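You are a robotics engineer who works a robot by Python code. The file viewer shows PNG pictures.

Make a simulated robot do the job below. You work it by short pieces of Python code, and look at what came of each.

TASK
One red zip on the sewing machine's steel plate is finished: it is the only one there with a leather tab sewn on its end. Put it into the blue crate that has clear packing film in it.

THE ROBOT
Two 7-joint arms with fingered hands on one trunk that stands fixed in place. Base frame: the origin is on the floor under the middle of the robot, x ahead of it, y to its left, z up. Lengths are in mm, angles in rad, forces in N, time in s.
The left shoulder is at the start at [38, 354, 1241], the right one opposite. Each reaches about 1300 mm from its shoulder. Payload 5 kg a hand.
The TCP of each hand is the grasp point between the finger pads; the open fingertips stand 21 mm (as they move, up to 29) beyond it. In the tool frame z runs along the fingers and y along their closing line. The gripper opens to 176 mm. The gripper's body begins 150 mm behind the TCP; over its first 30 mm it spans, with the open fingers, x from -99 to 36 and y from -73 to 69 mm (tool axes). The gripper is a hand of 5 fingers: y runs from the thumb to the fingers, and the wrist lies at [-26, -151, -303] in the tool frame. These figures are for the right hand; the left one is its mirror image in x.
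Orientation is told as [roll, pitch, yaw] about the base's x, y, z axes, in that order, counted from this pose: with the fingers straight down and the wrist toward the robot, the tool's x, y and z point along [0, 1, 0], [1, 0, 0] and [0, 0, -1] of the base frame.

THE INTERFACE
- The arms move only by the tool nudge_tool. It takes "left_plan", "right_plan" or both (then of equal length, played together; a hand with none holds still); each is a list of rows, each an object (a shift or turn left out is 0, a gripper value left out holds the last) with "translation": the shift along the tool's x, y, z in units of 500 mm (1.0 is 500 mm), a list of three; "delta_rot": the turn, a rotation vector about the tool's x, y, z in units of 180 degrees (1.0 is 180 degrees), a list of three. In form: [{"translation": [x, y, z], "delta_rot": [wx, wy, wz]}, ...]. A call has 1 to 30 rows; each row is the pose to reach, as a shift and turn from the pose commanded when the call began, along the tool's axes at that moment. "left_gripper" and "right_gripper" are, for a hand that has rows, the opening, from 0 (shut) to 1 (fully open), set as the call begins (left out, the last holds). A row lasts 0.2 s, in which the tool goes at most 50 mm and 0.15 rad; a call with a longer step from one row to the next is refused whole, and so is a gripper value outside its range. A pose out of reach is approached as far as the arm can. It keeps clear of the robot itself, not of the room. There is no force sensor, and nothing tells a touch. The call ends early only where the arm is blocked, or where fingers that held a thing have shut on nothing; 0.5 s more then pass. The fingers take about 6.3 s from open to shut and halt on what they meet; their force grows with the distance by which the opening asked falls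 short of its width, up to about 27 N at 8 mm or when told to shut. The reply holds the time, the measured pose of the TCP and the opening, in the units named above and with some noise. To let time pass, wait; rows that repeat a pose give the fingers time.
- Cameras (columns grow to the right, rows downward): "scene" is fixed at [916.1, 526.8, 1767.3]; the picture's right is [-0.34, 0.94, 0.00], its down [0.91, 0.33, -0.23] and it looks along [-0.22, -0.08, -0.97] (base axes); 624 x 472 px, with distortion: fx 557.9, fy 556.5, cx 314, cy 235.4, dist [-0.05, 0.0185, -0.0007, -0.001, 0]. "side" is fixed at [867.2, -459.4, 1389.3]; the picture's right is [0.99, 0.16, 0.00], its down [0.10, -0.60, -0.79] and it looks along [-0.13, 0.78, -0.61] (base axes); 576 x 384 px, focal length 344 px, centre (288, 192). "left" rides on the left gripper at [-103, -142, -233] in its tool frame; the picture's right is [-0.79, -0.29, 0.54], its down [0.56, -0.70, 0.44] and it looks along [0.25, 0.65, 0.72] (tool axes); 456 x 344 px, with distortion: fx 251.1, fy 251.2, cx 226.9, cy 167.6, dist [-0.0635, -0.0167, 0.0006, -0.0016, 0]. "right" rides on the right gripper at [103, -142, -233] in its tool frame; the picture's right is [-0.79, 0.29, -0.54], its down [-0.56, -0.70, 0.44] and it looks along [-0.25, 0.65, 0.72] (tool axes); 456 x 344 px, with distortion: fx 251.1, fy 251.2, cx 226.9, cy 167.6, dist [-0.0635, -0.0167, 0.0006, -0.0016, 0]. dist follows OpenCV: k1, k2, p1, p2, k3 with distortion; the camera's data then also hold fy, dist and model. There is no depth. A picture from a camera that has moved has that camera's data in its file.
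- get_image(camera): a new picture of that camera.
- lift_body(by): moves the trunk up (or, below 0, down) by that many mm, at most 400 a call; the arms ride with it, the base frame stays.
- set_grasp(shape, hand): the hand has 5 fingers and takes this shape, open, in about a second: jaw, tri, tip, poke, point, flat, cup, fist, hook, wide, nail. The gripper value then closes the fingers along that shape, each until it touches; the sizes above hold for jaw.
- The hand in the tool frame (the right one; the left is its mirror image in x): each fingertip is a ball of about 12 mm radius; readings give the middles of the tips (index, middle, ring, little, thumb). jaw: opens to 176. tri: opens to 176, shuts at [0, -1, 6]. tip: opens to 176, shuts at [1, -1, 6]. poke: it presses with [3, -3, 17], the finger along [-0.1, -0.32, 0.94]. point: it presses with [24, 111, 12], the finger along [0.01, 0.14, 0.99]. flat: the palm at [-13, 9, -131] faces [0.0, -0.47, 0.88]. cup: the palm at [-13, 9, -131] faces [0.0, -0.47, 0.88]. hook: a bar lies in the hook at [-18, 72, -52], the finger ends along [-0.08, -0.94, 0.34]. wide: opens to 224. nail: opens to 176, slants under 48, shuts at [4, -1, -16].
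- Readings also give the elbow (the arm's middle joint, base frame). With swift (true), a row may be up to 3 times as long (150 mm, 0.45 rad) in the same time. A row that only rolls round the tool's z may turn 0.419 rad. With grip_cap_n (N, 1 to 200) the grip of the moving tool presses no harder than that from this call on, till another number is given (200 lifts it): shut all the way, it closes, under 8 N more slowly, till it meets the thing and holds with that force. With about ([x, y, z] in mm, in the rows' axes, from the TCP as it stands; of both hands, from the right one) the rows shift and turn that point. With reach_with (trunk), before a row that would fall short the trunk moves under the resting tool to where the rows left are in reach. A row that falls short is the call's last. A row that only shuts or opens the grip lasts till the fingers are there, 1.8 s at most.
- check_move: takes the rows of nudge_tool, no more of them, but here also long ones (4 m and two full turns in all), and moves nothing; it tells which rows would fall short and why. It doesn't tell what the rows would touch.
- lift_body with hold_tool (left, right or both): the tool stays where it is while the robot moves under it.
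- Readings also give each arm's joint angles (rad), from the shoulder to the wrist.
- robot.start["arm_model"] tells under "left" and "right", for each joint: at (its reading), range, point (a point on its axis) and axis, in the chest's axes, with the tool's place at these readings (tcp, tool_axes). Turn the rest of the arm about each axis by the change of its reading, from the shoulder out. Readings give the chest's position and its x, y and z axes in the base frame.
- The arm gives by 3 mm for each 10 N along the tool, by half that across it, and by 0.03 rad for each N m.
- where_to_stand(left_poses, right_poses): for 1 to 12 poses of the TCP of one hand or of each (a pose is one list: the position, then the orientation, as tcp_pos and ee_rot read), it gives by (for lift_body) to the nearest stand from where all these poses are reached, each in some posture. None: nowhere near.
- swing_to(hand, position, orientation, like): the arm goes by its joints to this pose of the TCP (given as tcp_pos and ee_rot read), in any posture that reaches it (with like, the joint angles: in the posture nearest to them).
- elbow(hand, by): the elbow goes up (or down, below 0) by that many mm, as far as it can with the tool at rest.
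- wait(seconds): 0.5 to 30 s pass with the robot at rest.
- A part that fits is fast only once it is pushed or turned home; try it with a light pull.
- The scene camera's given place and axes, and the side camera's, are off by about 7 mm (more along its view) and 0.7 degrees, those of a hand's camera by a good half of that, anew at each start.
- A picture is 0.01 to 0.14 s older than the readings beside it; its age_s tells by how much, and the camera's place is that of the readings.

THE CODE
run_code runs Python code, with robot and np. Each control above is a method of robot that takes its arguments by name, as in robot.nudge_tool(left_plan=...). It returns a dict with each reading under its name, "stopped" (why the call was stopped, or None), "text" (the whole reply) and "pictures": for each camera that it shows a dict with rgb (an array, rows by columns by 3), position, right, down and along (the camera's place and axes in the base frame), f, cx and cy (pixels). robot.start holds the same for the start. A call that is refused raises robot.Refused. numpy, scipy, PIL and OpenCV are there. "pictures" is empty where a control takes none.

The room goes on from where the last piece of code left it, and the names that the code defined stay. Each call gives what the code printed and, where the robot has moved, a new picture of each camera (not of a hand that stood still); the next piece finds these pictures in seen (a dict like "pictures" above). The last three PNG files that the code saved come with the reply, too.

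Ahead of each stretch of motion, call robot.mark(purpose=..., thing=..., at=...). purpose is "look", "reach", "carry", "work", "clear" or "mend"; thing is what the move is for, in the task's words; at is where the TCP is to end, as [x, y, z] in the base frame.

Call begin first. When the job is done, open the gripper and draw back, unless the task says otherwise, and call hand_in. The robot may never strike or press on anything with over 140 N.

Request:
begin()

```text
The code runs in /workdir/runs/start0.
t: 0.0
left_tcp_pos: [542.9, 703.6, 1043.1]
left_ee_rot: [0.002, 0.002, 0.002]
left_grip_width: 175.7
left_shape: jaw
left_fingertips: [[-11.4, 100.0, 5.6], [18.7, 99.7, 7.2], [48.7, 101.2, 0.4], [74.9, 97.7, -32.0], [-0.1, -100.7, 4.0]]
left_joint angles: [0.082, 1.042, 0.695, 2.169, 1.208, -1.784, 0.227]
left_elbow: [69.1, 797.6, 1009.0]
right_tcp_pos: [659.2, 62.5, 981.5]
right_ee_rot: [0.001, 0.0, 0.001]
right_grip_width: 175.4
right_shape: jaw
right_fingertips: [[11.0, 100.0, 5.8], [-18.4, 100.3, 6.6], [-47.8, 101.3, 0.3], [-75.2, 97.6, -31.7], [0.2, -101.2, 3.7]]
right_joint angles: [1.278, 0.105, -1.121, 1.951, 0.606, -2.039, 1.349]
right_elbow: [512.0, -373.7, 1080.6]
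trunk travel left (down, up): [-400.0, 401.0]
chest position: [36.4, 0.7, 1241.9]
chest axes: [[0.9965, -0.0002, -0.0842], [0.0002, 1.0, -0.0002], [0.0842, 0.0001, 0.9965]]
at 0 s; pictures: scene, right, left, side
```

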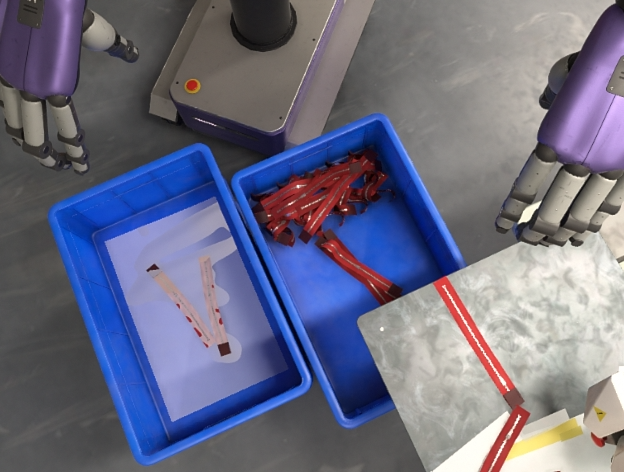

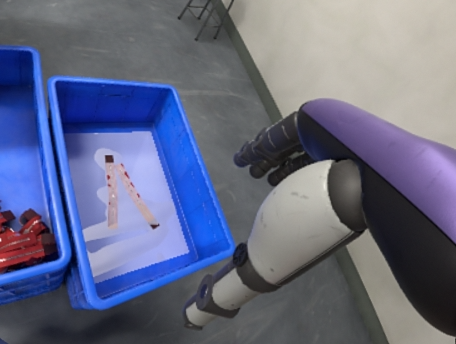

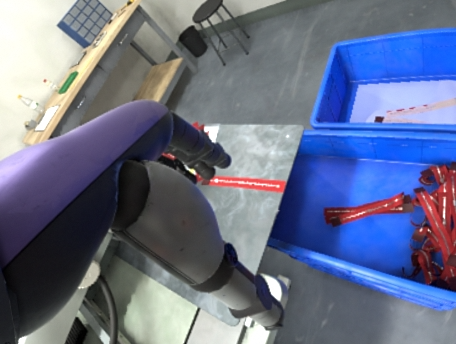

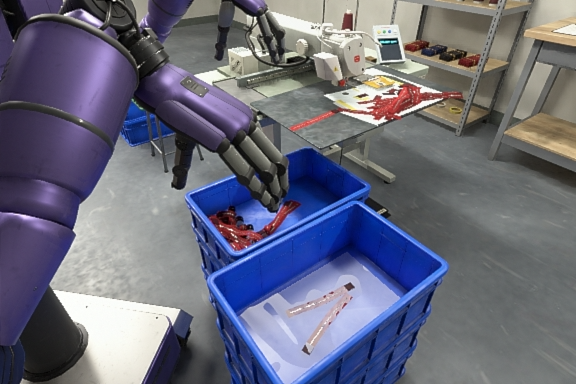

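```python
from PIL import Image
import cv2
S=robot.start
print(S.keys())
for k,p in S['pictures'].items():
    print(k,{a:(b if a!='rgb' else b.shape) for a,b in p.items()})
print(S['arm_model'])
def big(p,name,box=None,s=3):
    im=Image.fromarray(p['rgb'])
    if box: im=im.crop(box)
    im=im.resize((im.width*s,im.height*s),Image.LANCZOS); im.save(name)
P=S['pictures']
big(P['scene'],'a.png',(340,220,624,472),4)
big(P['side'],'b.png',(230,10,490,170),5)
big(P['left'],'c.png',(150,90,330,260),6)
```

```text
dict_keys(['stopped', 'text', 't', 'left_tcp_pos', 'left_ee_rot', 'left_grip_width', 'left_shape', 'left_fingertips', 'left_joint angles', 'left_elbow', 'right_tcp_pos', 'right_ee_rot', 'right_grip_width', 'right_shape', 'right_fingertips', 'right_joint angles', 'right_elbow', 'trunk travel left (down, up)', 'chest position', 'chest axes', 'pictures', 'arm_model'])
scene {'position': array([ 916.1,  526.8, 1767.3]), 'right': array([-0.343 ,  0.9393,  0.    ]), 'down': array([ 0.9132,  0.3334, -0.2344]), 'along': array([-0.2202, -0.0804, -0.9721]), 'f': 557.9, 'cx': 314.0, 'cy': 235.4, 'fy': 556.5, 'dist': array([-0.05  ,  0.0185, -0.0007, -0.001 ,  0.    ]), 'model': 'radial', 'age_s': 0.091, 'rgb': (472, 624, 3)}
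right {'position': array([ 515.2,  164.7, 1215.7]), 'right': array([ 0.2866, -0.7916,  0.5397]), 'down': array([-0.7026, -0.5566, -0.4434]), 'along': array([ 0.6514, -0.2522, -0.7157]), 'f': 251.1, 'cx': 226.9, 'cy': 167.6, 'fy': 251.2, 'dist': array([-0.0635, -0.0167,  0.0006, -0.0016,  0.    ]), 'model': 'radial', 'age_s': 0.041, 'rgb': (344, 456, 3)}
left {'position': array([ 401.3,  599.5, 1275.3]), 'right': array([-0.2857, -0.7919, -0.5397]), 'down': array([-0.7054,  0.555 , -0.4409]), 'along': array([ 0.6488,  0.2548, -0.7171]), 'f': 251.1, 'cx': 226.9, 'cy': 167.6, 'fy': 251.2, 'dist': array([-0.0635, -0.0167,  0.0006, -0.0016,  0.    ]), 'model': 'radial', 'age_s': 0.053, 'rgb': (344, 456, 3)}
side {'position': array([ 867.2, -459.4, 1389.3]), 'right': array([0.9868, 0.1618, 0.    ]), 'down': array([ 0.0984, -0.5999, -0.794 ]), 'along': array([-0.1285,  0.7835, -0.6079]), 'f': 344.3, 'cx': 288.0, 'cy': 192.0, 'age_s': 0.092, 'rgb': (384, 576, 3)}
{'left': {'at': [0.08238, 1.04249, 0.69516, 2.16944, 1.20847, -1.7832, 0.22724], 'range': [[-1.15192, 2.96706], [-0.40143, 2.56563], [-2.56563, 2.56563], [0.03491, 2.51327], [-2.86234, 2.86234], [-2.00713, 2.00713], [-3.00197, 3.00197]], 'point': [[2.3, 268.2, -0.5], [2.3, 353.9, -0.5], [9.6, 483.3, -75.6], [52.7, 797.0, -228.0], [151.5, 797.4, -112.5], [326.9, 728.5, 137.8], [364.1, 728.6, 97.3]], 'axis': [[0.0, -1.0, -0.0002], [0.9953, 0.0, 0.0965], [-0.0486, -0.8637, 0.5016], [0.7015, -0.387, -0.5984], [-0.5599, 0.22, -0.7988], [-0.1635, -0.9745, -0.1538], [-0.6759, -0.0029, 0.737]], 'slides': [False, False, False, False, False, False, False], 'tcp': [506.1, 703.1, -149.0], 'tool_axes': [[-0.0026, 1.0, 0.0015], [0.9954, 0.0024, 0.0963], [0.0963, 0.0018, -0.9954]]}, 'right': {'at': [1.27793, 0.1042, -1.1212, 1.9511, 0.60563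, -2.03889, 1.34827], 'range': [[-1.15192, 2.96706], [-0.40143, 2.56563], [-2.56563, 2.56563], [0.03491, 2.51327], [-2.86234, 2.86234], [-2.00713, 2.00713], [-3.00197, 3.00197]], 'point': [[2.3, -268.6, -0.6], [2.3, -354.3, -0.6], [145.5, -369.9, -41.6], [487.4, -373.3, -122.7], [499.2, -236.3, -58.0], [448.9, 36.4, 87.9], [486.1, 36.4, 47.4]], 'axis': [[0.0, -1.0, -0.0002], [-0.275, 0.0002, -0.9614], [0.9562, -0.1039, -0.2735], [0.2042, -0.4324, 0.8783], [-0.1605, 0.8702, 0.4658], [0.7176, -0.2211, 0.6604], [0.6772, 0.0002, -0.7358]], 'slides': [False, False, False, False, False, False, False], 'tcp': [628.6, 62.8, -198.5], 'tool_axes': [[0.0002, 1.0, 0.0005], [0.9952, -0.0003, 0.098], [0.098, 0.0005, -0.9952]]}}
at 0 s; pictures: a.png, b.png, c.png
```

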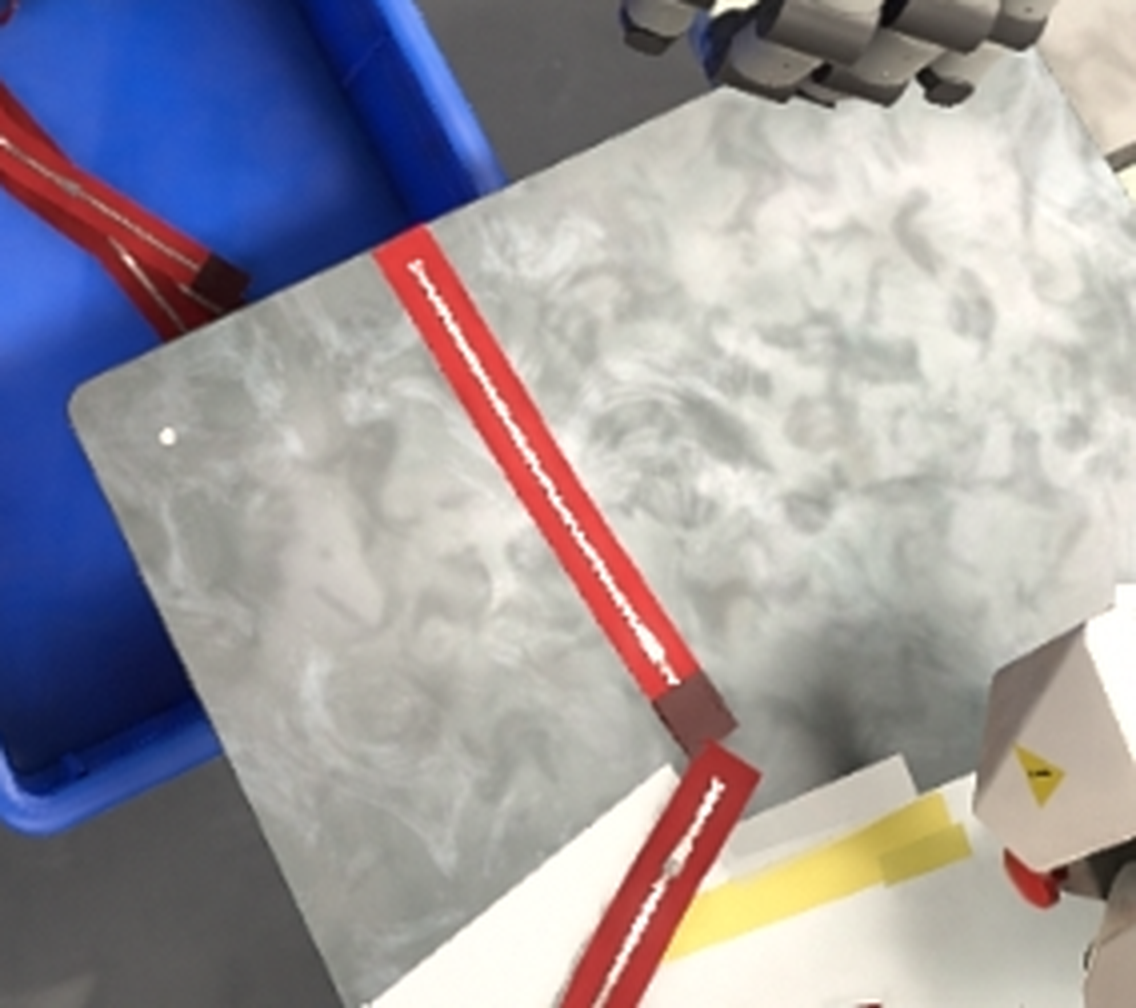

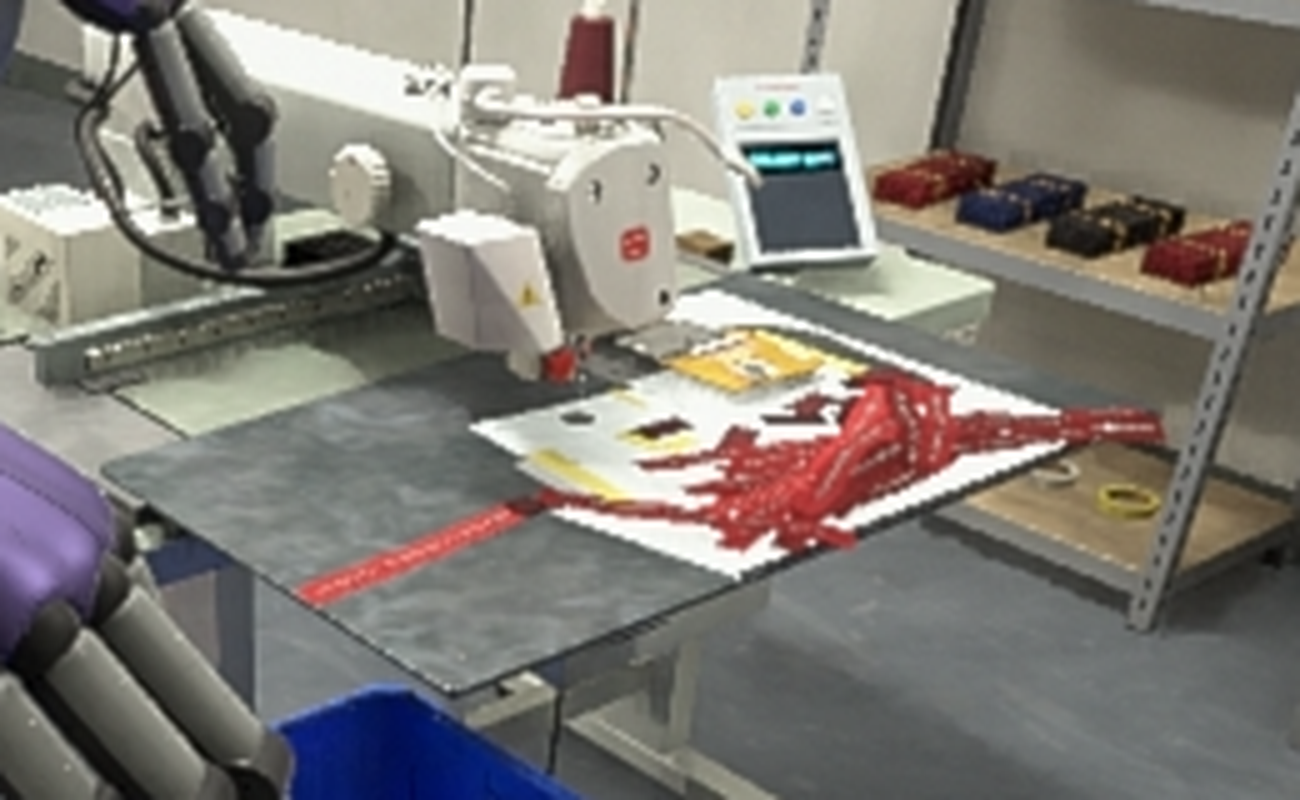

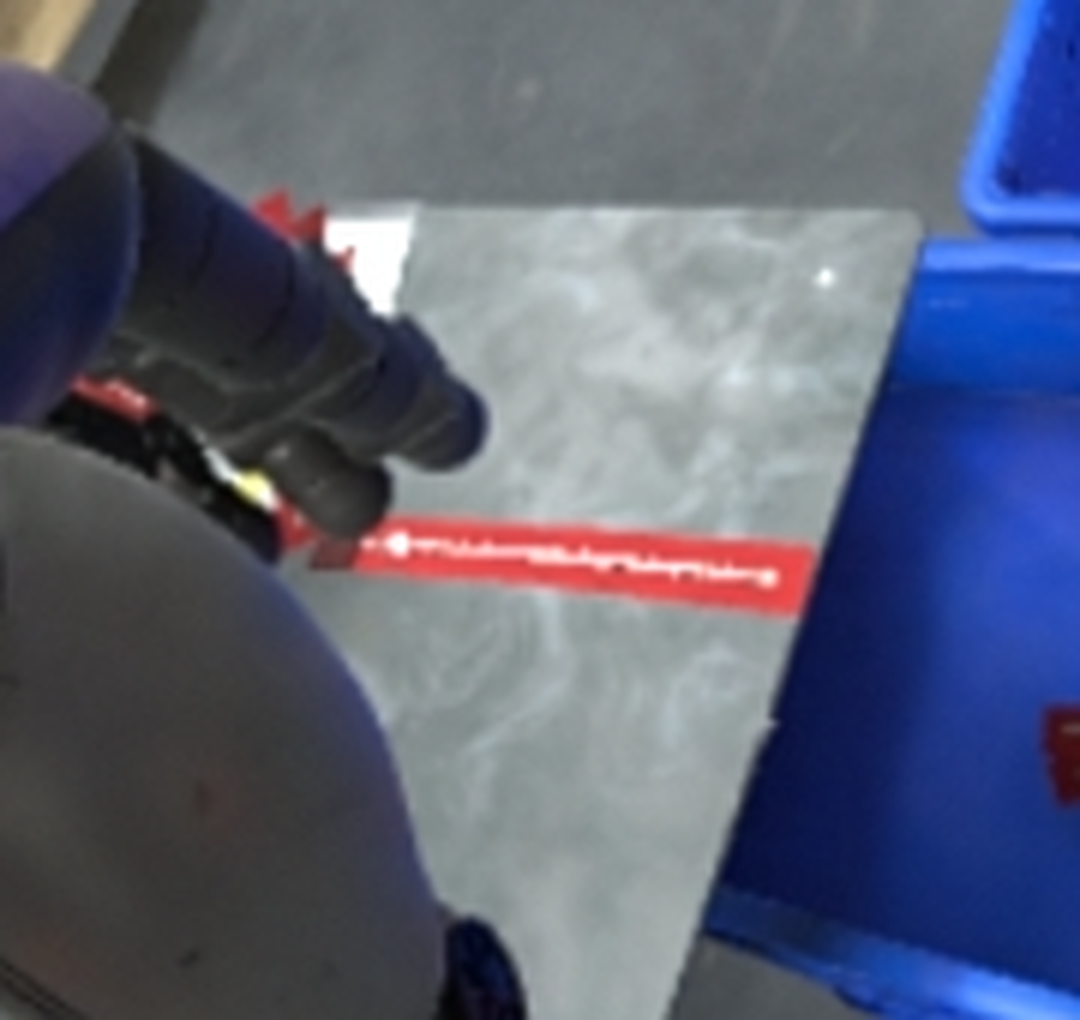

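```python
def ray(p,u,v):
    if 'dist' in p:
        K=np.array([[p['f'],0,p['cx']],[0,p['fy'],p['cy']],[0,0,1]])
        x,y=cv2.undistortPoints(np.array([[[u,v]]],float),K,np.array(p['dist']))[0,0]
    else:
        x,y=(u-p['cx'])/p['f'],(v-p['cy'])/p['f']
    d=p['along']+x*p['right']+y*p['down']
    return np.array(p['position'],float),d/np.linalg.norm(d)
def proj(p,X):
    X=np.atleast_2d(np.array(X,float))-p['position']
    c=np.stack([X@p['right'],X@p['down'],X@p['along']],1)
    K=np.array([[p['f'],0,p['cx']],[0,p.get('fy',p['f']),p['cy']],[0,0,1]])
    return cv2.projectPoints(c,np.zeros(3),np.zeros(3),K,np.array(p.get('dist',np.zeros(5)),float))[0][:,0]
def tri(*obs):
    A=np.zeros((3,3));b=np.zeros(3);rs=[]
    for p,u,v in obs:
        o,d=ray(p,u,v);M=np.eye(3)-np.outer(d,d);A+=M;b+=M@o;rs.append((o,M))
    X=np.linalg.solve(A,b)
    return X.round(1),[round(float(np.linalg.norm(M@(X-o))),1) for o,M in rs]
def onz(p,u,v,z):
    o,d=ray(p,u,v);return (o+d*(z-o[2])/d[2]).round(1)
sc=lambda x,y:(P['scene'],340+x/4-.5,220+y/4-.5)
sd=lambda x,y:(P['side'],230+x/5-.5,10+y/5-.5)
lf=lambda x,y:(P['left'],150+x/6-.5,90+y/6-.5)
pts={'zipL':(sc(428,224),sd(296,590),lf(800,617)),
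'zipR':(sc(374,251),sd(317,605),lf(818,548)),
'corner':(sc(64,390),sd(452,694),lf(924,209)),
'tabstartL':(sc(702,671),sd(506,502),lf(352,570)),
'paper':(sc(358,1008),sd(742,577),lf(418,205))}
for k,o in pts.items():
    print(k,tri(*o),tri(o[0],o[1]),tri(o[0],o[2]),tri(o[1],o[2]))
print('dot',tri(sc(167,436),lf(826,277)))
big(P['scene'],'a.png',(30,100,480,472),3)
big(P['side'],'b.png',(170,130,470,384),4)
big(P['right'],'c.png',(0,30,260,320),4)
```

```text
zipL (array([682.8, 681.3, 801.8]), [9.6, 2.8, 11.1]) (array([683.2, 690.8, 799.6]), [2.0, 2.0]) (array([684. , 681.9, 793.5]), [9.9, 9.9]) (array([680.3, 672.1, 806.3]), [4.7, 4.7])
zipR (array([702.2, 662.7, 801.4]), [9.5, 2.3, 10.3]) (array([702.2, 672.2, 798.2]), [2.4, 2.4]) (array([703.8, 663. , 794.9]), [9.6, 9.6]) (array([699.7, 653.8, 805.7]), [3.6, 3.6])
corner (array([808. , 556.6, 799. ]), [7.3, 1.9, 8.3]) (array([808.8, 564. , 795.9]), [0.4, 0.4]) (array([807.4, 556.3, 797.5]), [7.7, 7.7]) (array([807.3, 550.2, 801.1]), [3.5, 3.5])
tabstartL (array([826.4, 847.2, 804.7]), [8.4, 6.2, 13.1]) (array([828. , 854.2, 808.3]), [1.9, 1.9]) (array([830. , 850.7, 790.4]), [9.2, 9.2]) (array([821.7, 836.5, 809.5]), [7.9, 7.9])
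paper (array([1005.9,  750.3,  802.2]), [9.1, 5.7, 13.0]) (array([1007.8,  759.3,  803.4]), [1.6, 1.6]) (array([1007.3,  750.9,  794. ]), [10.5, 10.5]) (array([1003.2,  741.1,  804.8]), [7.9, 7.9])
dot (array([810.8, 603.7, 793.5]), [8.8, 8.8])
at 0 s; pictures: a.png, b.png, c.png
```

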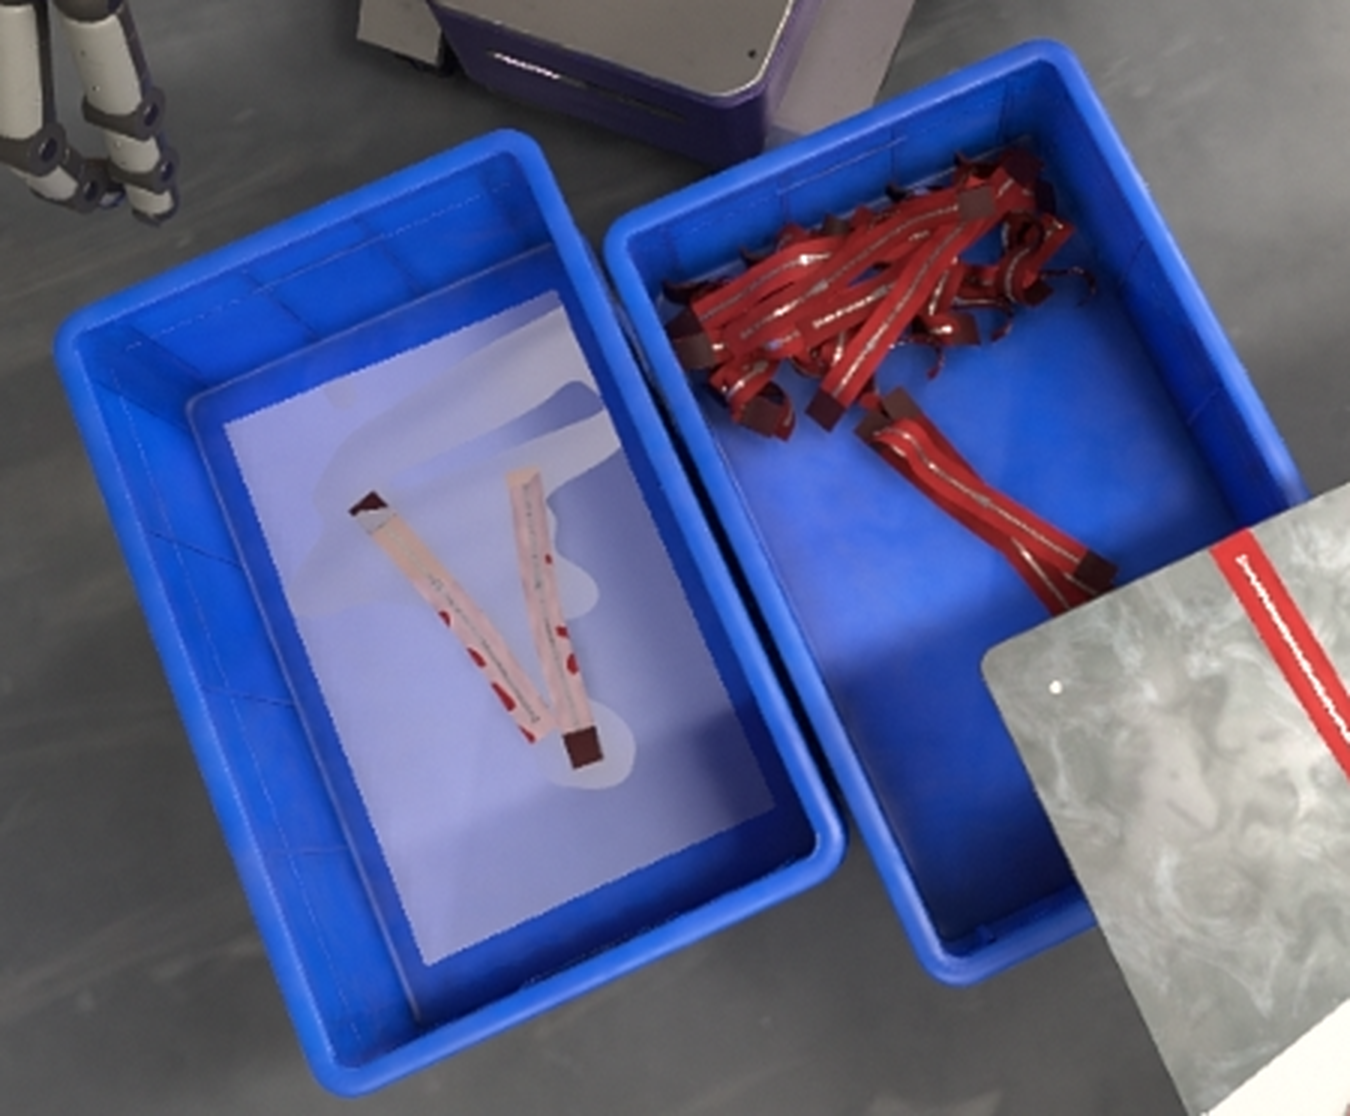

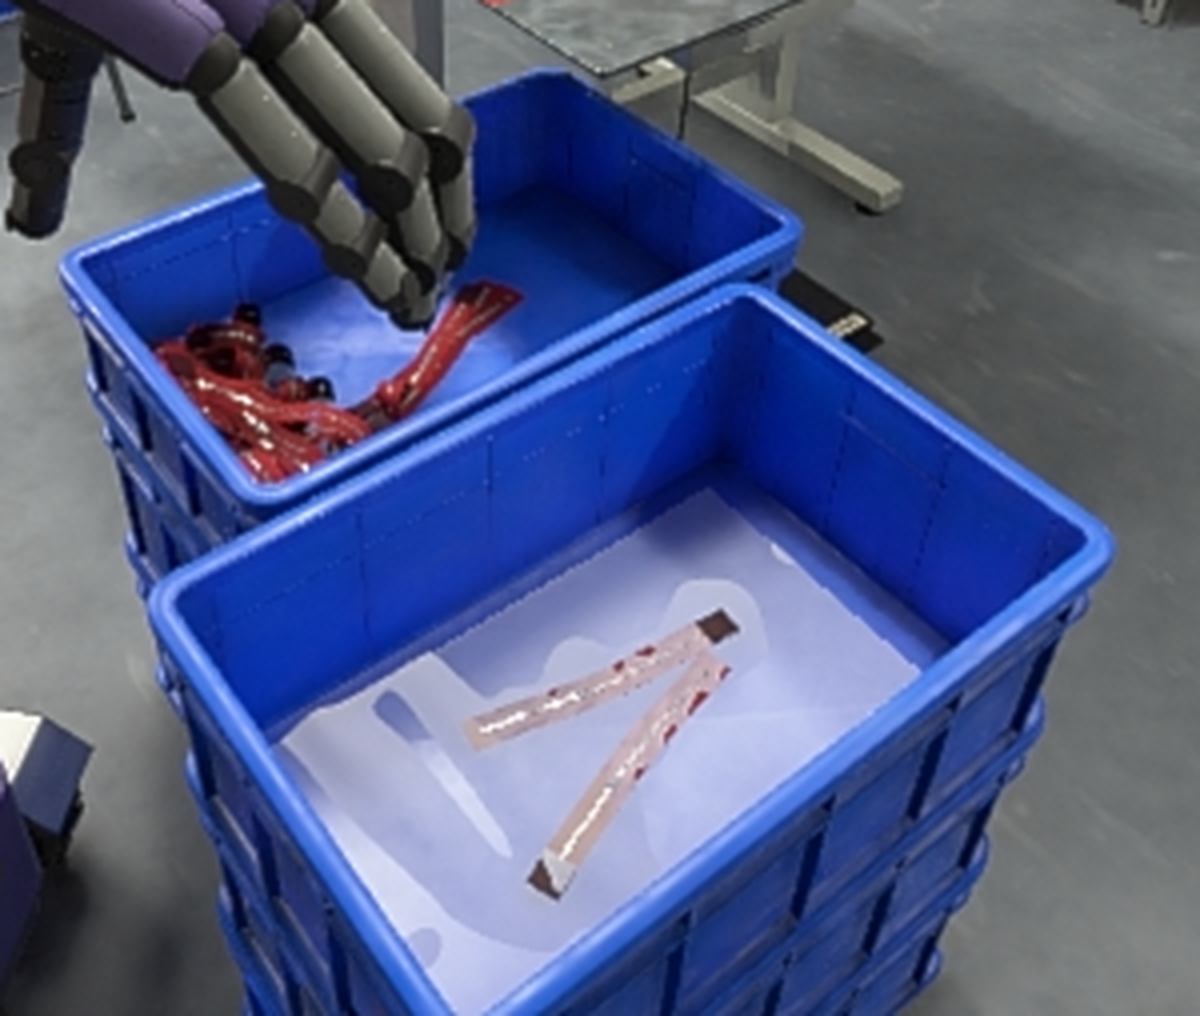

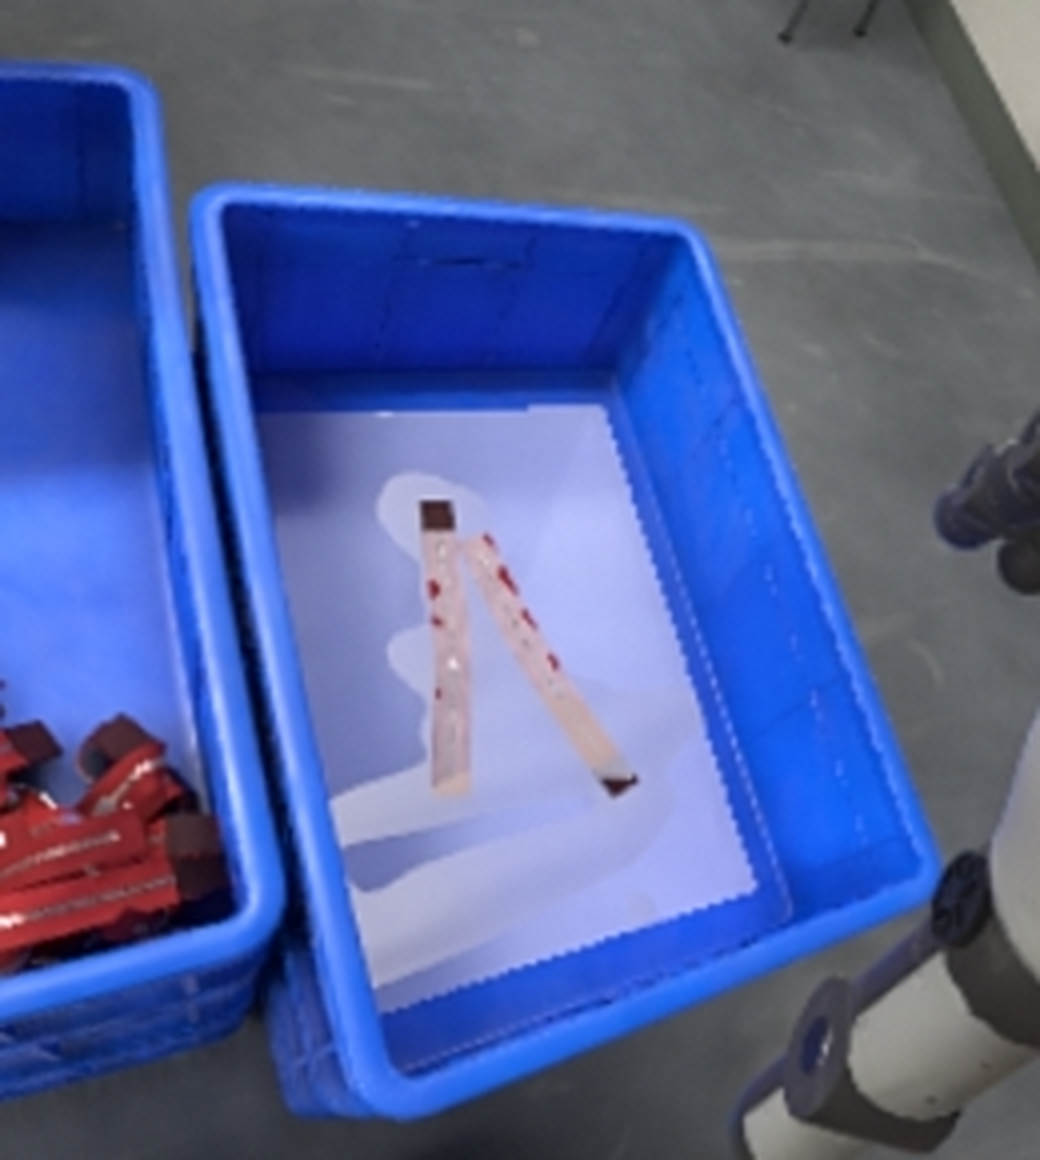

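```python
sc2=lambda x,y:(P['scene'],30+x/3-.5,100+y/3-.5)
sd2=lambda x,y:(P['side'],170+x/4-.5,130+y/4-.5)
rt2=lambda x,y:(P['right'],0+x/4-.5,30+y/4-.5)
pts2={'tab1':(sc2(583,748),sd2(717,626),rt2(437,515)),
'tab2':(sc2(368,503),sd2(543,881),rt2(620,785)),
'end1':(sc2(522,470),sd2(470,735),rt2(452,795)),
'A_farL':(sc2(833,862),sd2(742,292),rt2(212,198)),
'A_farR':(sc2(340,1083),sd2(1103,545),rt2(692,227)),
'A_nearL':(sc2(515,140),sd2(163,595),rt2(390,1100)),
'A_nearR':(sc2(68,335),rt2(930,885)),
'B_nearR':(sc2(618,232),sd2(262,497),rt2(262,925)),
'B_nearL':(sc2(1057,52),sd2(70,262)),
'B_farR':(sc2(945,972),sd2(795,228),rt2(143,80)),
'film':(sc2(222,424),rt2(757,890)),
'film2':(sc2(774,806),sd2(708,487))}
for k,o in pts2.items(): print(k,tri(*o))
big(P['left'],'a.png',None,3)
big(P['scene'],'b.png',(470,0,624,270),4)
big(P['side'],'c.png',(130,0,330,230),5)
```

```text
tab1 (array([952.5, 297.5, 427. ]), [14.9, 0.8, 15.0])
tab2 (array([832.3,  55.2, 425.8]), [17.7, 2.3, 16.0])
end1 (array([761.9, 163. , 423.1]), [16.9, 0.0, 16.9])
A_farL (array([955.1, 515. , 614.6]), [11.0, 6.6, 14.6])
A_farR (array([1204. ,  261.7,  624.2]), [15.5, 3.6, 13.4])
A_nearL (array([554.6, 111.9, 615.2]), [15.5, 1.1, 16.2])
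A_nearR (array([ 800.6, -128.4,  632. ]), [15.8, 15.8])
B_nearR (array([597. , 210.8, 614.6]), [16.1, 1.7, 17.2])
B_nearL (array([333.8, 479.5, 598.6]), [2.6, 2.6])
B_farR (array([999. , 608.8, 622.3]), [11.5, 3.5, 14.1])
film (array([809.1, -77.9, 446.8]), [16.1, 16.1])
film2 (array([938. , 467.1, 414.8]), [2.6, 2.6])
at 0 s; pictures: a.png, b.png, c.png
```

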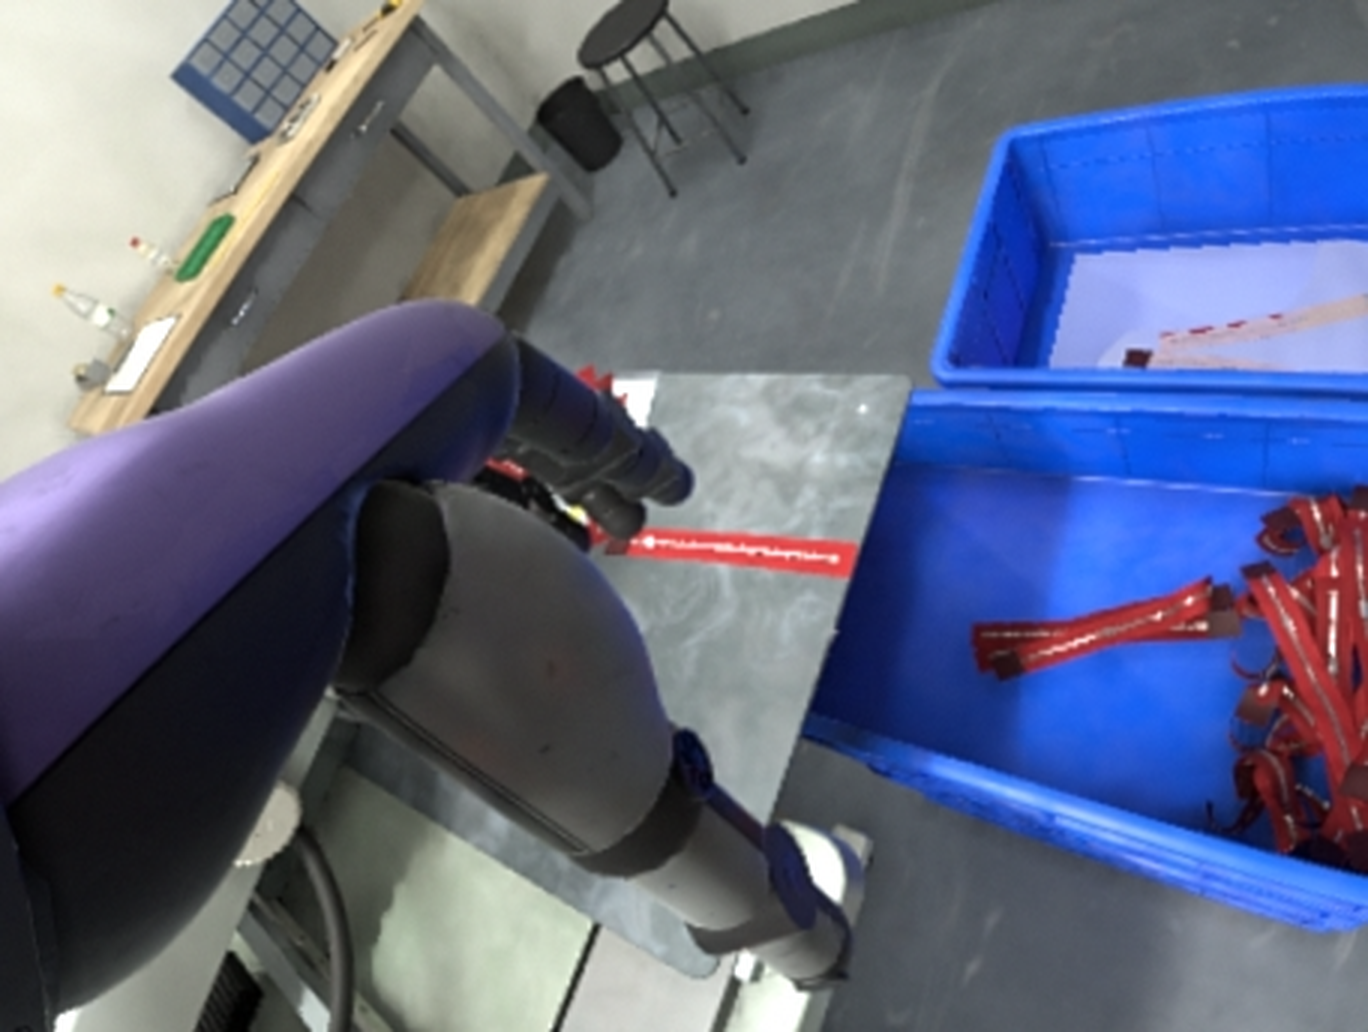

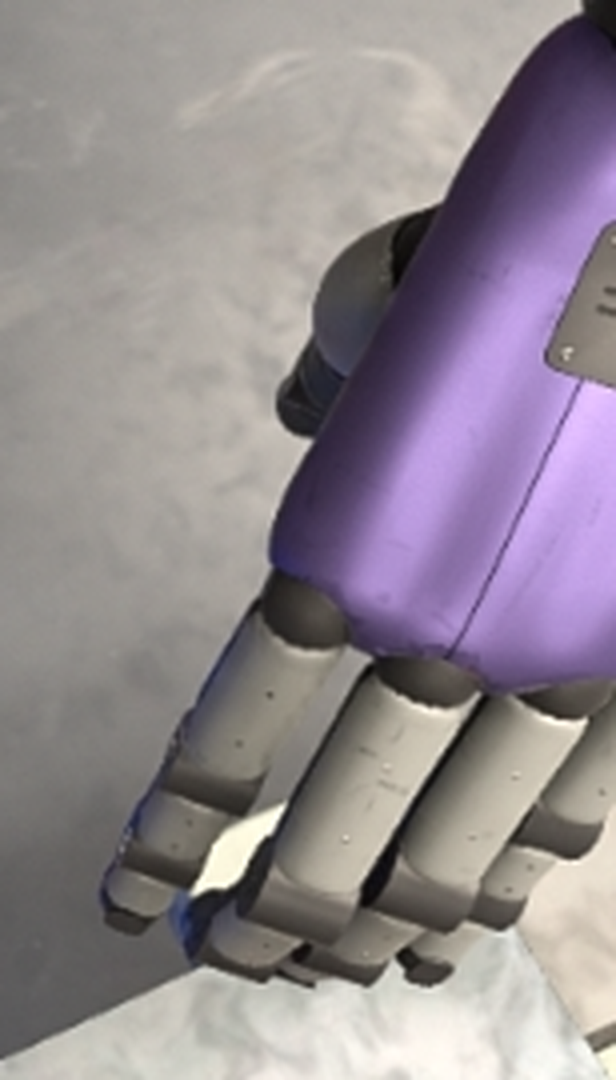

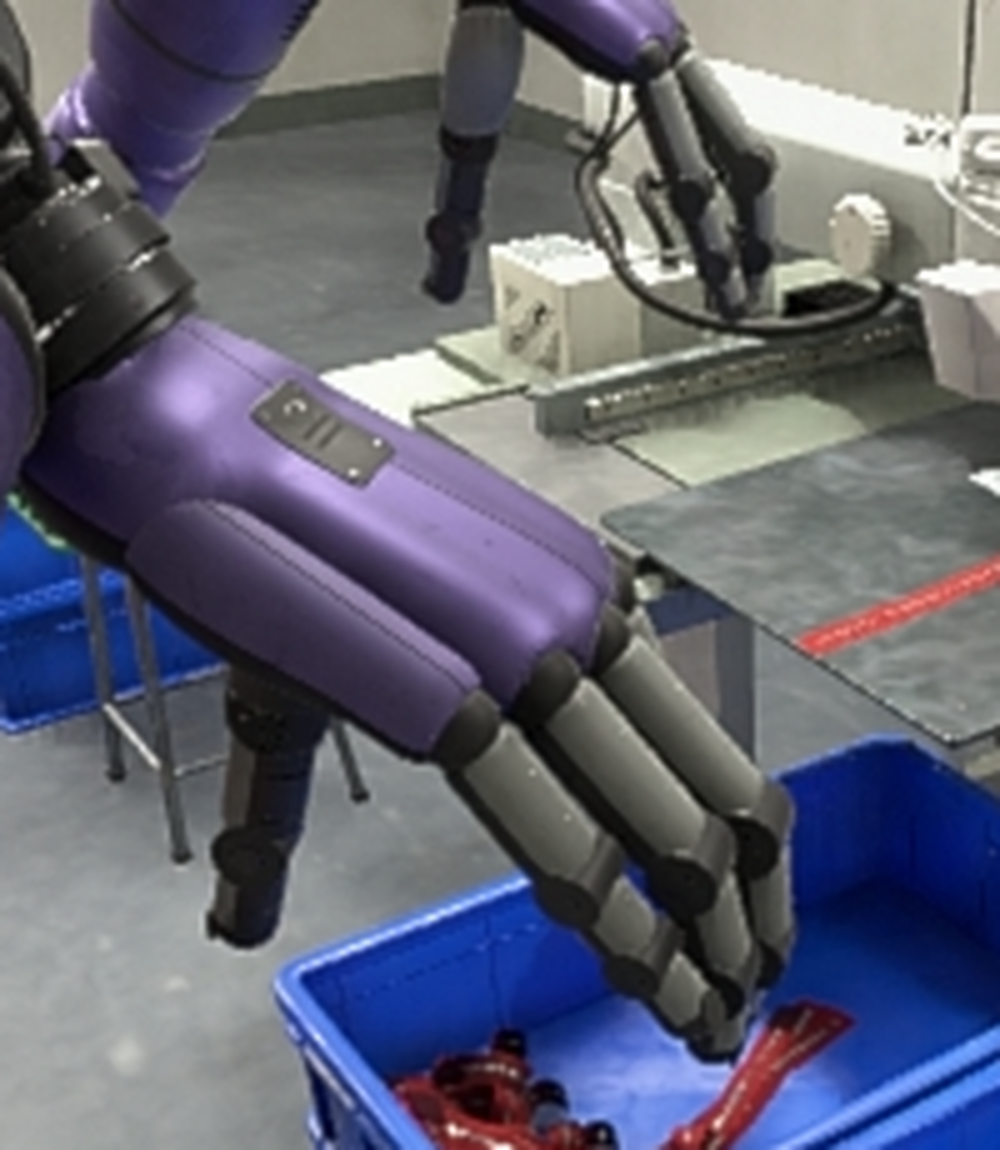

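```python
from scipy.spatial.transform import Rotation as Ro
from scipy.optimize import least_squares
R0=np.array([[0,1,0],[1,0,0],[0,0,-1]],float).T
def Rof(rpy): return Ro.from_euler('xyz',rpy).as_matrix()@R0
def rpyof(R): return Ro.from_matrix(R@R0.T).as_euler('xyz')
def tips(r,h): return np.array(r[h+'_tcp_pos'])+np.array(r[h+'_fingertips'])@Rof(r[h+'_ee_rot']).T
from PIL import ImageDraw
def over(p,X,name,box=None,s=4,rad=12):
    im=Image.fromarray(p['rgb']); box=box or (0,0,im.width,im.height)
    im=im.crop(box); im=im.resize((im.width*s,im.height*s),Image.LANCZOS); d=ImageDraw.Draw(im)
    for x in np.atleast_2d(X):
        u,v=proj(p,x)[0]; r=max(rad*p['f']/((x-p['position'])@p['along'])*s,2)
        u=(u+.5-box[0])*s; v=(v+.5-box[1])*s
        d.ellipse((u-r,v-r,u+r,v+r),outline=(0,255,0))
    im.save(name)
T=np.vstack([tips(S,'left'),tips(S,'right')])
over(P['left'],T[:5],'a.png',(130,100,330,344),5)
over(P['scene'],T,'b.png',(0,0,624,270),3)
over(P['side'],T,'c.png',(130,0,330,230),5)
```

```text
at 0 s; pictures: a.png, b.png, c.png
```

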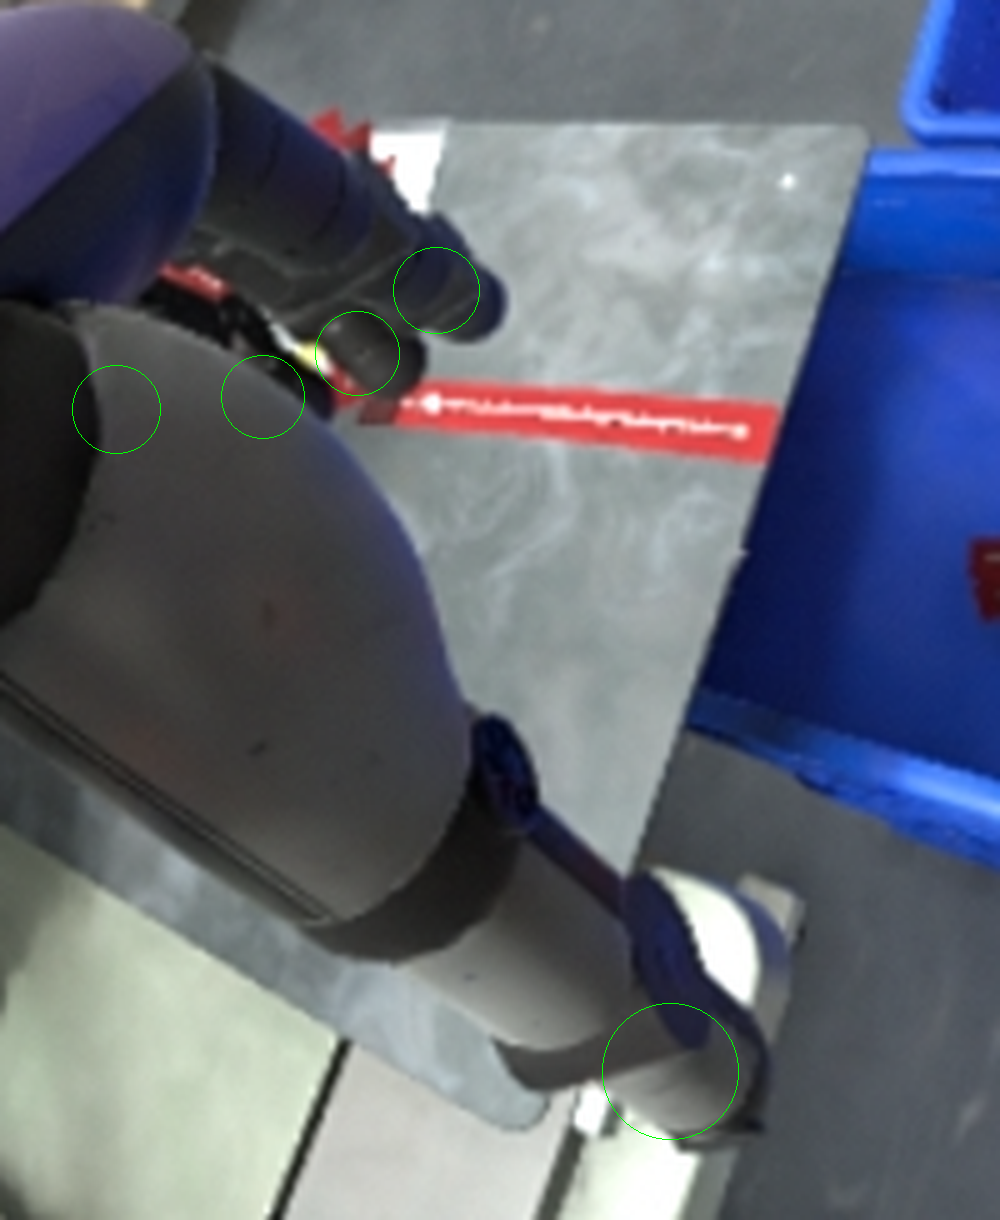

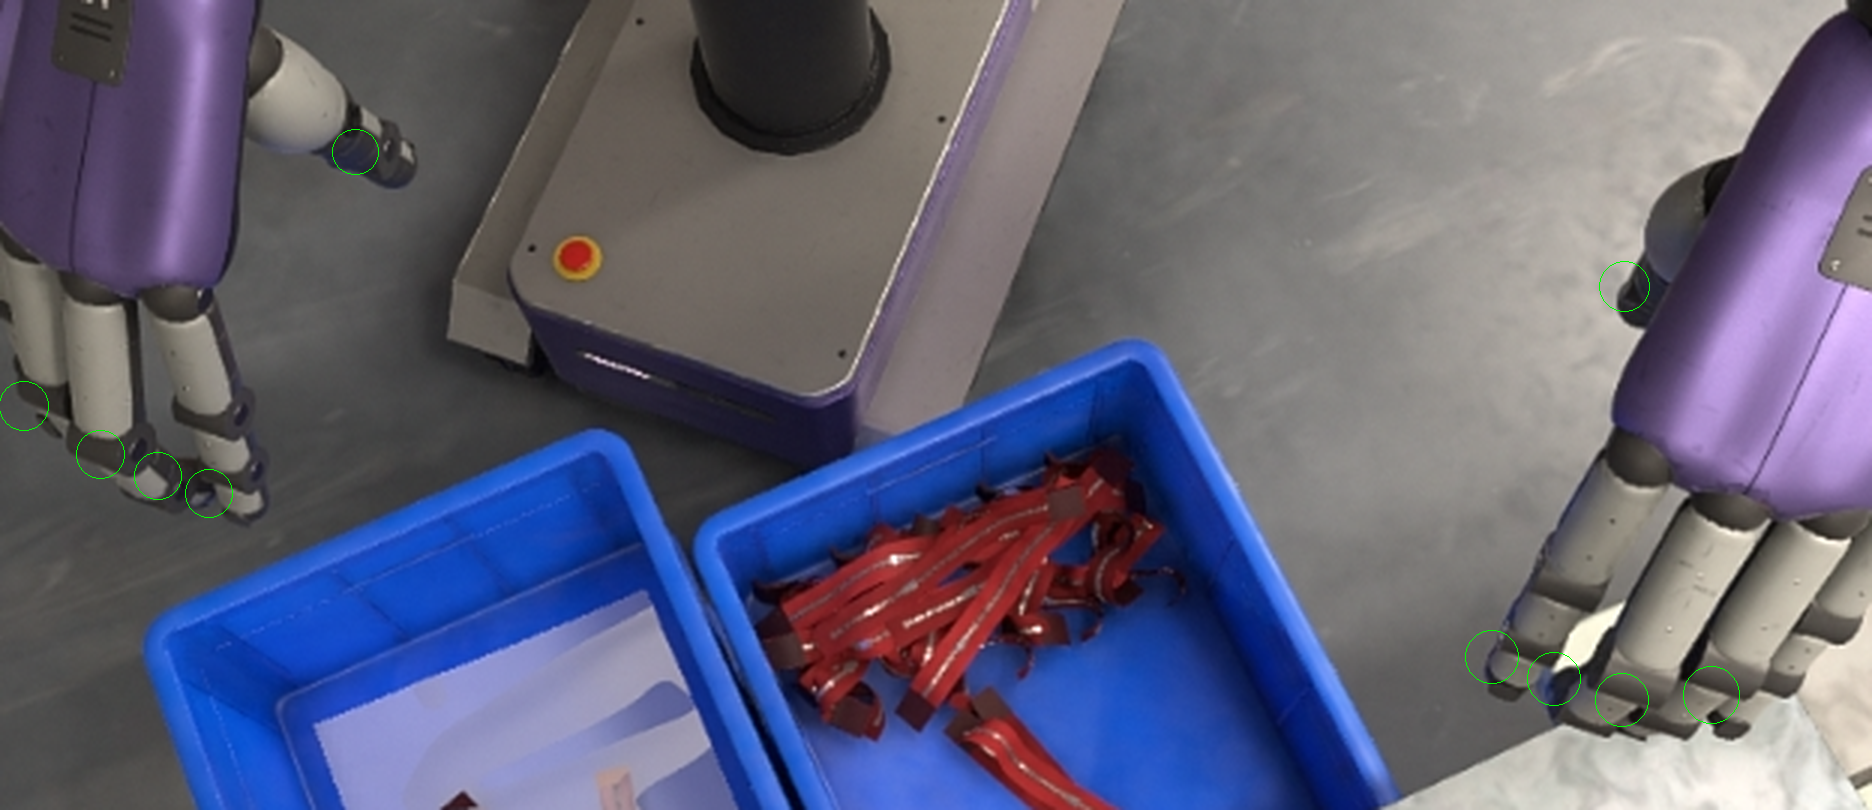

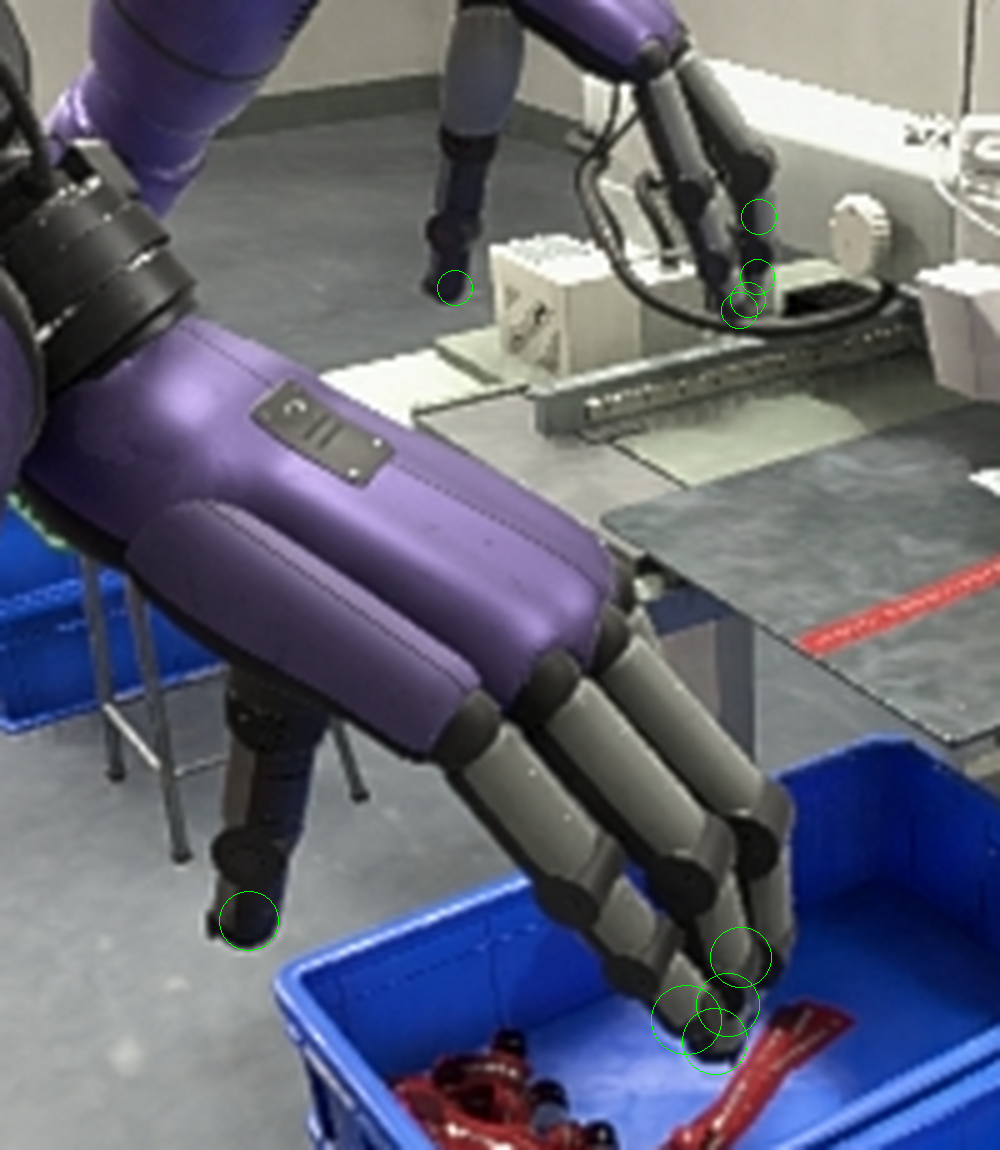

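```python
over(P['right'],T[5:],'a.png',(126,100,326,344),5)
lf3=lambda x,y:(P['left'],x/3-.5,y/3-.5)
allp={**pts,**pts2}
allp['dot']=(sc(167,436),lf(826,277))
allp['tab1']+= (lf3(1137,358),)
allp['A_farL']+=(lf3(942,374),)
allp['A_farR']+=(lf3(1008,136),)
allp['film3']=(sc2(426,966),lf3(1073,254),rt2(603,404))
allp['plateL']=(lf3(708,985),sd(98,466))
for k in P: P[k]['name']=k
known=[(P['left'],130+466/5-.5,100+300/5-.5,T[0]),(P['left'],130+386/5-.5,100+358/5-.5,T[1]),(P['left'],130+700/5-.5,100+1080/5-.5,T[4]),
(P['scene'],394/3-.5,165/3-.5,T[9]),(P['scene'],246/3-.5,502/3-.5,T[5]),(P['scene'],1641/3-.5,302/3-.5,T[4]),(P['scene'],1511/3-.5,675/3-.5,T[0]),
(P['side'],130+446/5-.5,286/5-.5,T[4]),(P['side'],130+728/5-.5,305/5-.5,T[0]),(P['side'],130+247/5-.5,919/5-.5,T[9])]
names=['scene','side','left','right']
def corr(p,c):
    q=dict(p);M=np.stack([p['right'],p['down'],p['along']],1)
    q['position']=p['position']+M@c[:3];M=M@Ro.from_rotvec(c[3:]).as_matrix()
    q['right'],q['down'],q['along']=M.T;return q
def BA(allp,known,flat):
    keys=list(allp);X0=np.array([tri(*allp[k])[0] for k in keys])
    def res(v):
        C=dict(zip(names,v[:24].reshape(4,6)));X=v[24:].reshape(-1,3);r=[]
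        for n in names:
            s=1 if n in('scene','side') else .6
            r+=list(C[n][:3]/(6*s))+list(C[n][3:]/(.01*s))
        for k,x in zip(keys,X):
            w=1.5 if k[:2] in('A_','B_') or k=='plateL' else .6
            for p,u,vv in allp[k]: r+=list((proj(corr(p,C[p['name']]),x)[0]-[u,vv])/w)
        for p,u,vv,x in known: r+=list((proj(corr(p,C[p['name']]),x)[0]-[u,vv])/1.5)
        for g in flat:
            z=np.array([X[keys.index(k)][2] for k in g]);r+=list((z-z.mean())/1.)
        return np.array(r)
    o=least_squares(res,np.r_[np.zeros(24),X0.ravel()],x_scale='jac',loss='soft_l1')
    cov=np.linalg.inv(o.jac.T@o.jac);sd_=np.sqrt(np.diag(cov))[24:].reshape(-1,3)
    return dict(zip(names,o.x[:24].reshape(4,6))),dict(zip(keys,o.x[24:].reshape(-1,3))),o,dict(zip(keys,sd_))
flat=[['zipL','zipR','corner','tabstartL','paper','dot','plateL'],['A_farL','A_farR','A_nearL','A_nearR']]
C,X,o,SD=BA(allp,known,flat)
np.set_printoptions(suppress=True,precision=3,linewidth=150)
print(C,np.sqrt(np.mean(o.fun**2)))
for k in X: print(k,X[k].round(1),SD[k].round(1))
for p,u,v,x in known: print(p['name'],(proj(corr(p,C[p['name']]),x)[0]-[u,v]).round(1))
```

```text
{'scene': array([-3.597, -4.106, -9.081, -0.   , -0.011, -0.006]), 'side': array([-0.233, -1.173,  1.1  , -0.004,  0.001,  0.006]), 'left': array([-5.647, -1.529, -2.81 ,  0.002, -0.005, -0.004]), 'right': array([-5.42 , -0.053, -2.944, -0.005, -0.006,  0.001])} 0.5360769038477554
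zipL [685.5 676.6 802. ] [1.6 1.8 2.7]
zipR [705.4 658.  802. ] [1.7 1.7 2.7]
corner [811.  550.8 801.7] [1.9 1.7 2.8]
tabstartL [828.9 844.8 802.1] [2.2 2.5 2.8]
paper [1008.5  748.6  802. ] [2.7 2.5 2.9]
tab1 [951.3 292.6 425.6] [3.  2.5 5.2]
tab2 [831.2  49.5 425.8] [2.9 2.7 5.6]
end1 [760.3 157.4 425. ] [2.8 2.6 5.5]
A_farL [953.5 509.7 615.4] [4.3 3.3 4.7]
A_farR [1206.1  258.3  615.7] [4.  3.2 4.7]
A_nearL [553.5 105.7 615.8] [3.1 3.2 4.7]
A_nearR [ 805.1 -144.7  615.6] [3.9 4.5 4.8]
B_nearR [596.1 204.4 620.5] [3.  3.3 6.4]
B_nearL [343.2 460.7 612.9] [5.  3.9 8.2]
B_farR [997.8 605.4 619. ] [3.6 3.6 6.6]
film [812.4 -93.  426.8] [3.2 4.3 8.5]
film2 [939.8 451.  424. ] [3.1 2.7 5.8]
dot [813.5 599.1 801.7] [1.9 1.7 2.8]
film3 [1149.4  242.9  425.5] [4.  3.  6.7]
plateL [485.3 879.1 801.9] [3.  4.2 2.9]
left [-0.5 -0.2]
left [-0.3  0.6]
left [ 0.6 -1. ]
scene [-0.7 -0.3]
scene [ 0.3 -0.6]
scene [ 2.4 -0. ]
scene [ 1.  -1.9]
side [ 0.6 -0.5]
side [ 1.4 -0.1]
side [0.1 0.2]
at 0 s; pictures: a.png
```

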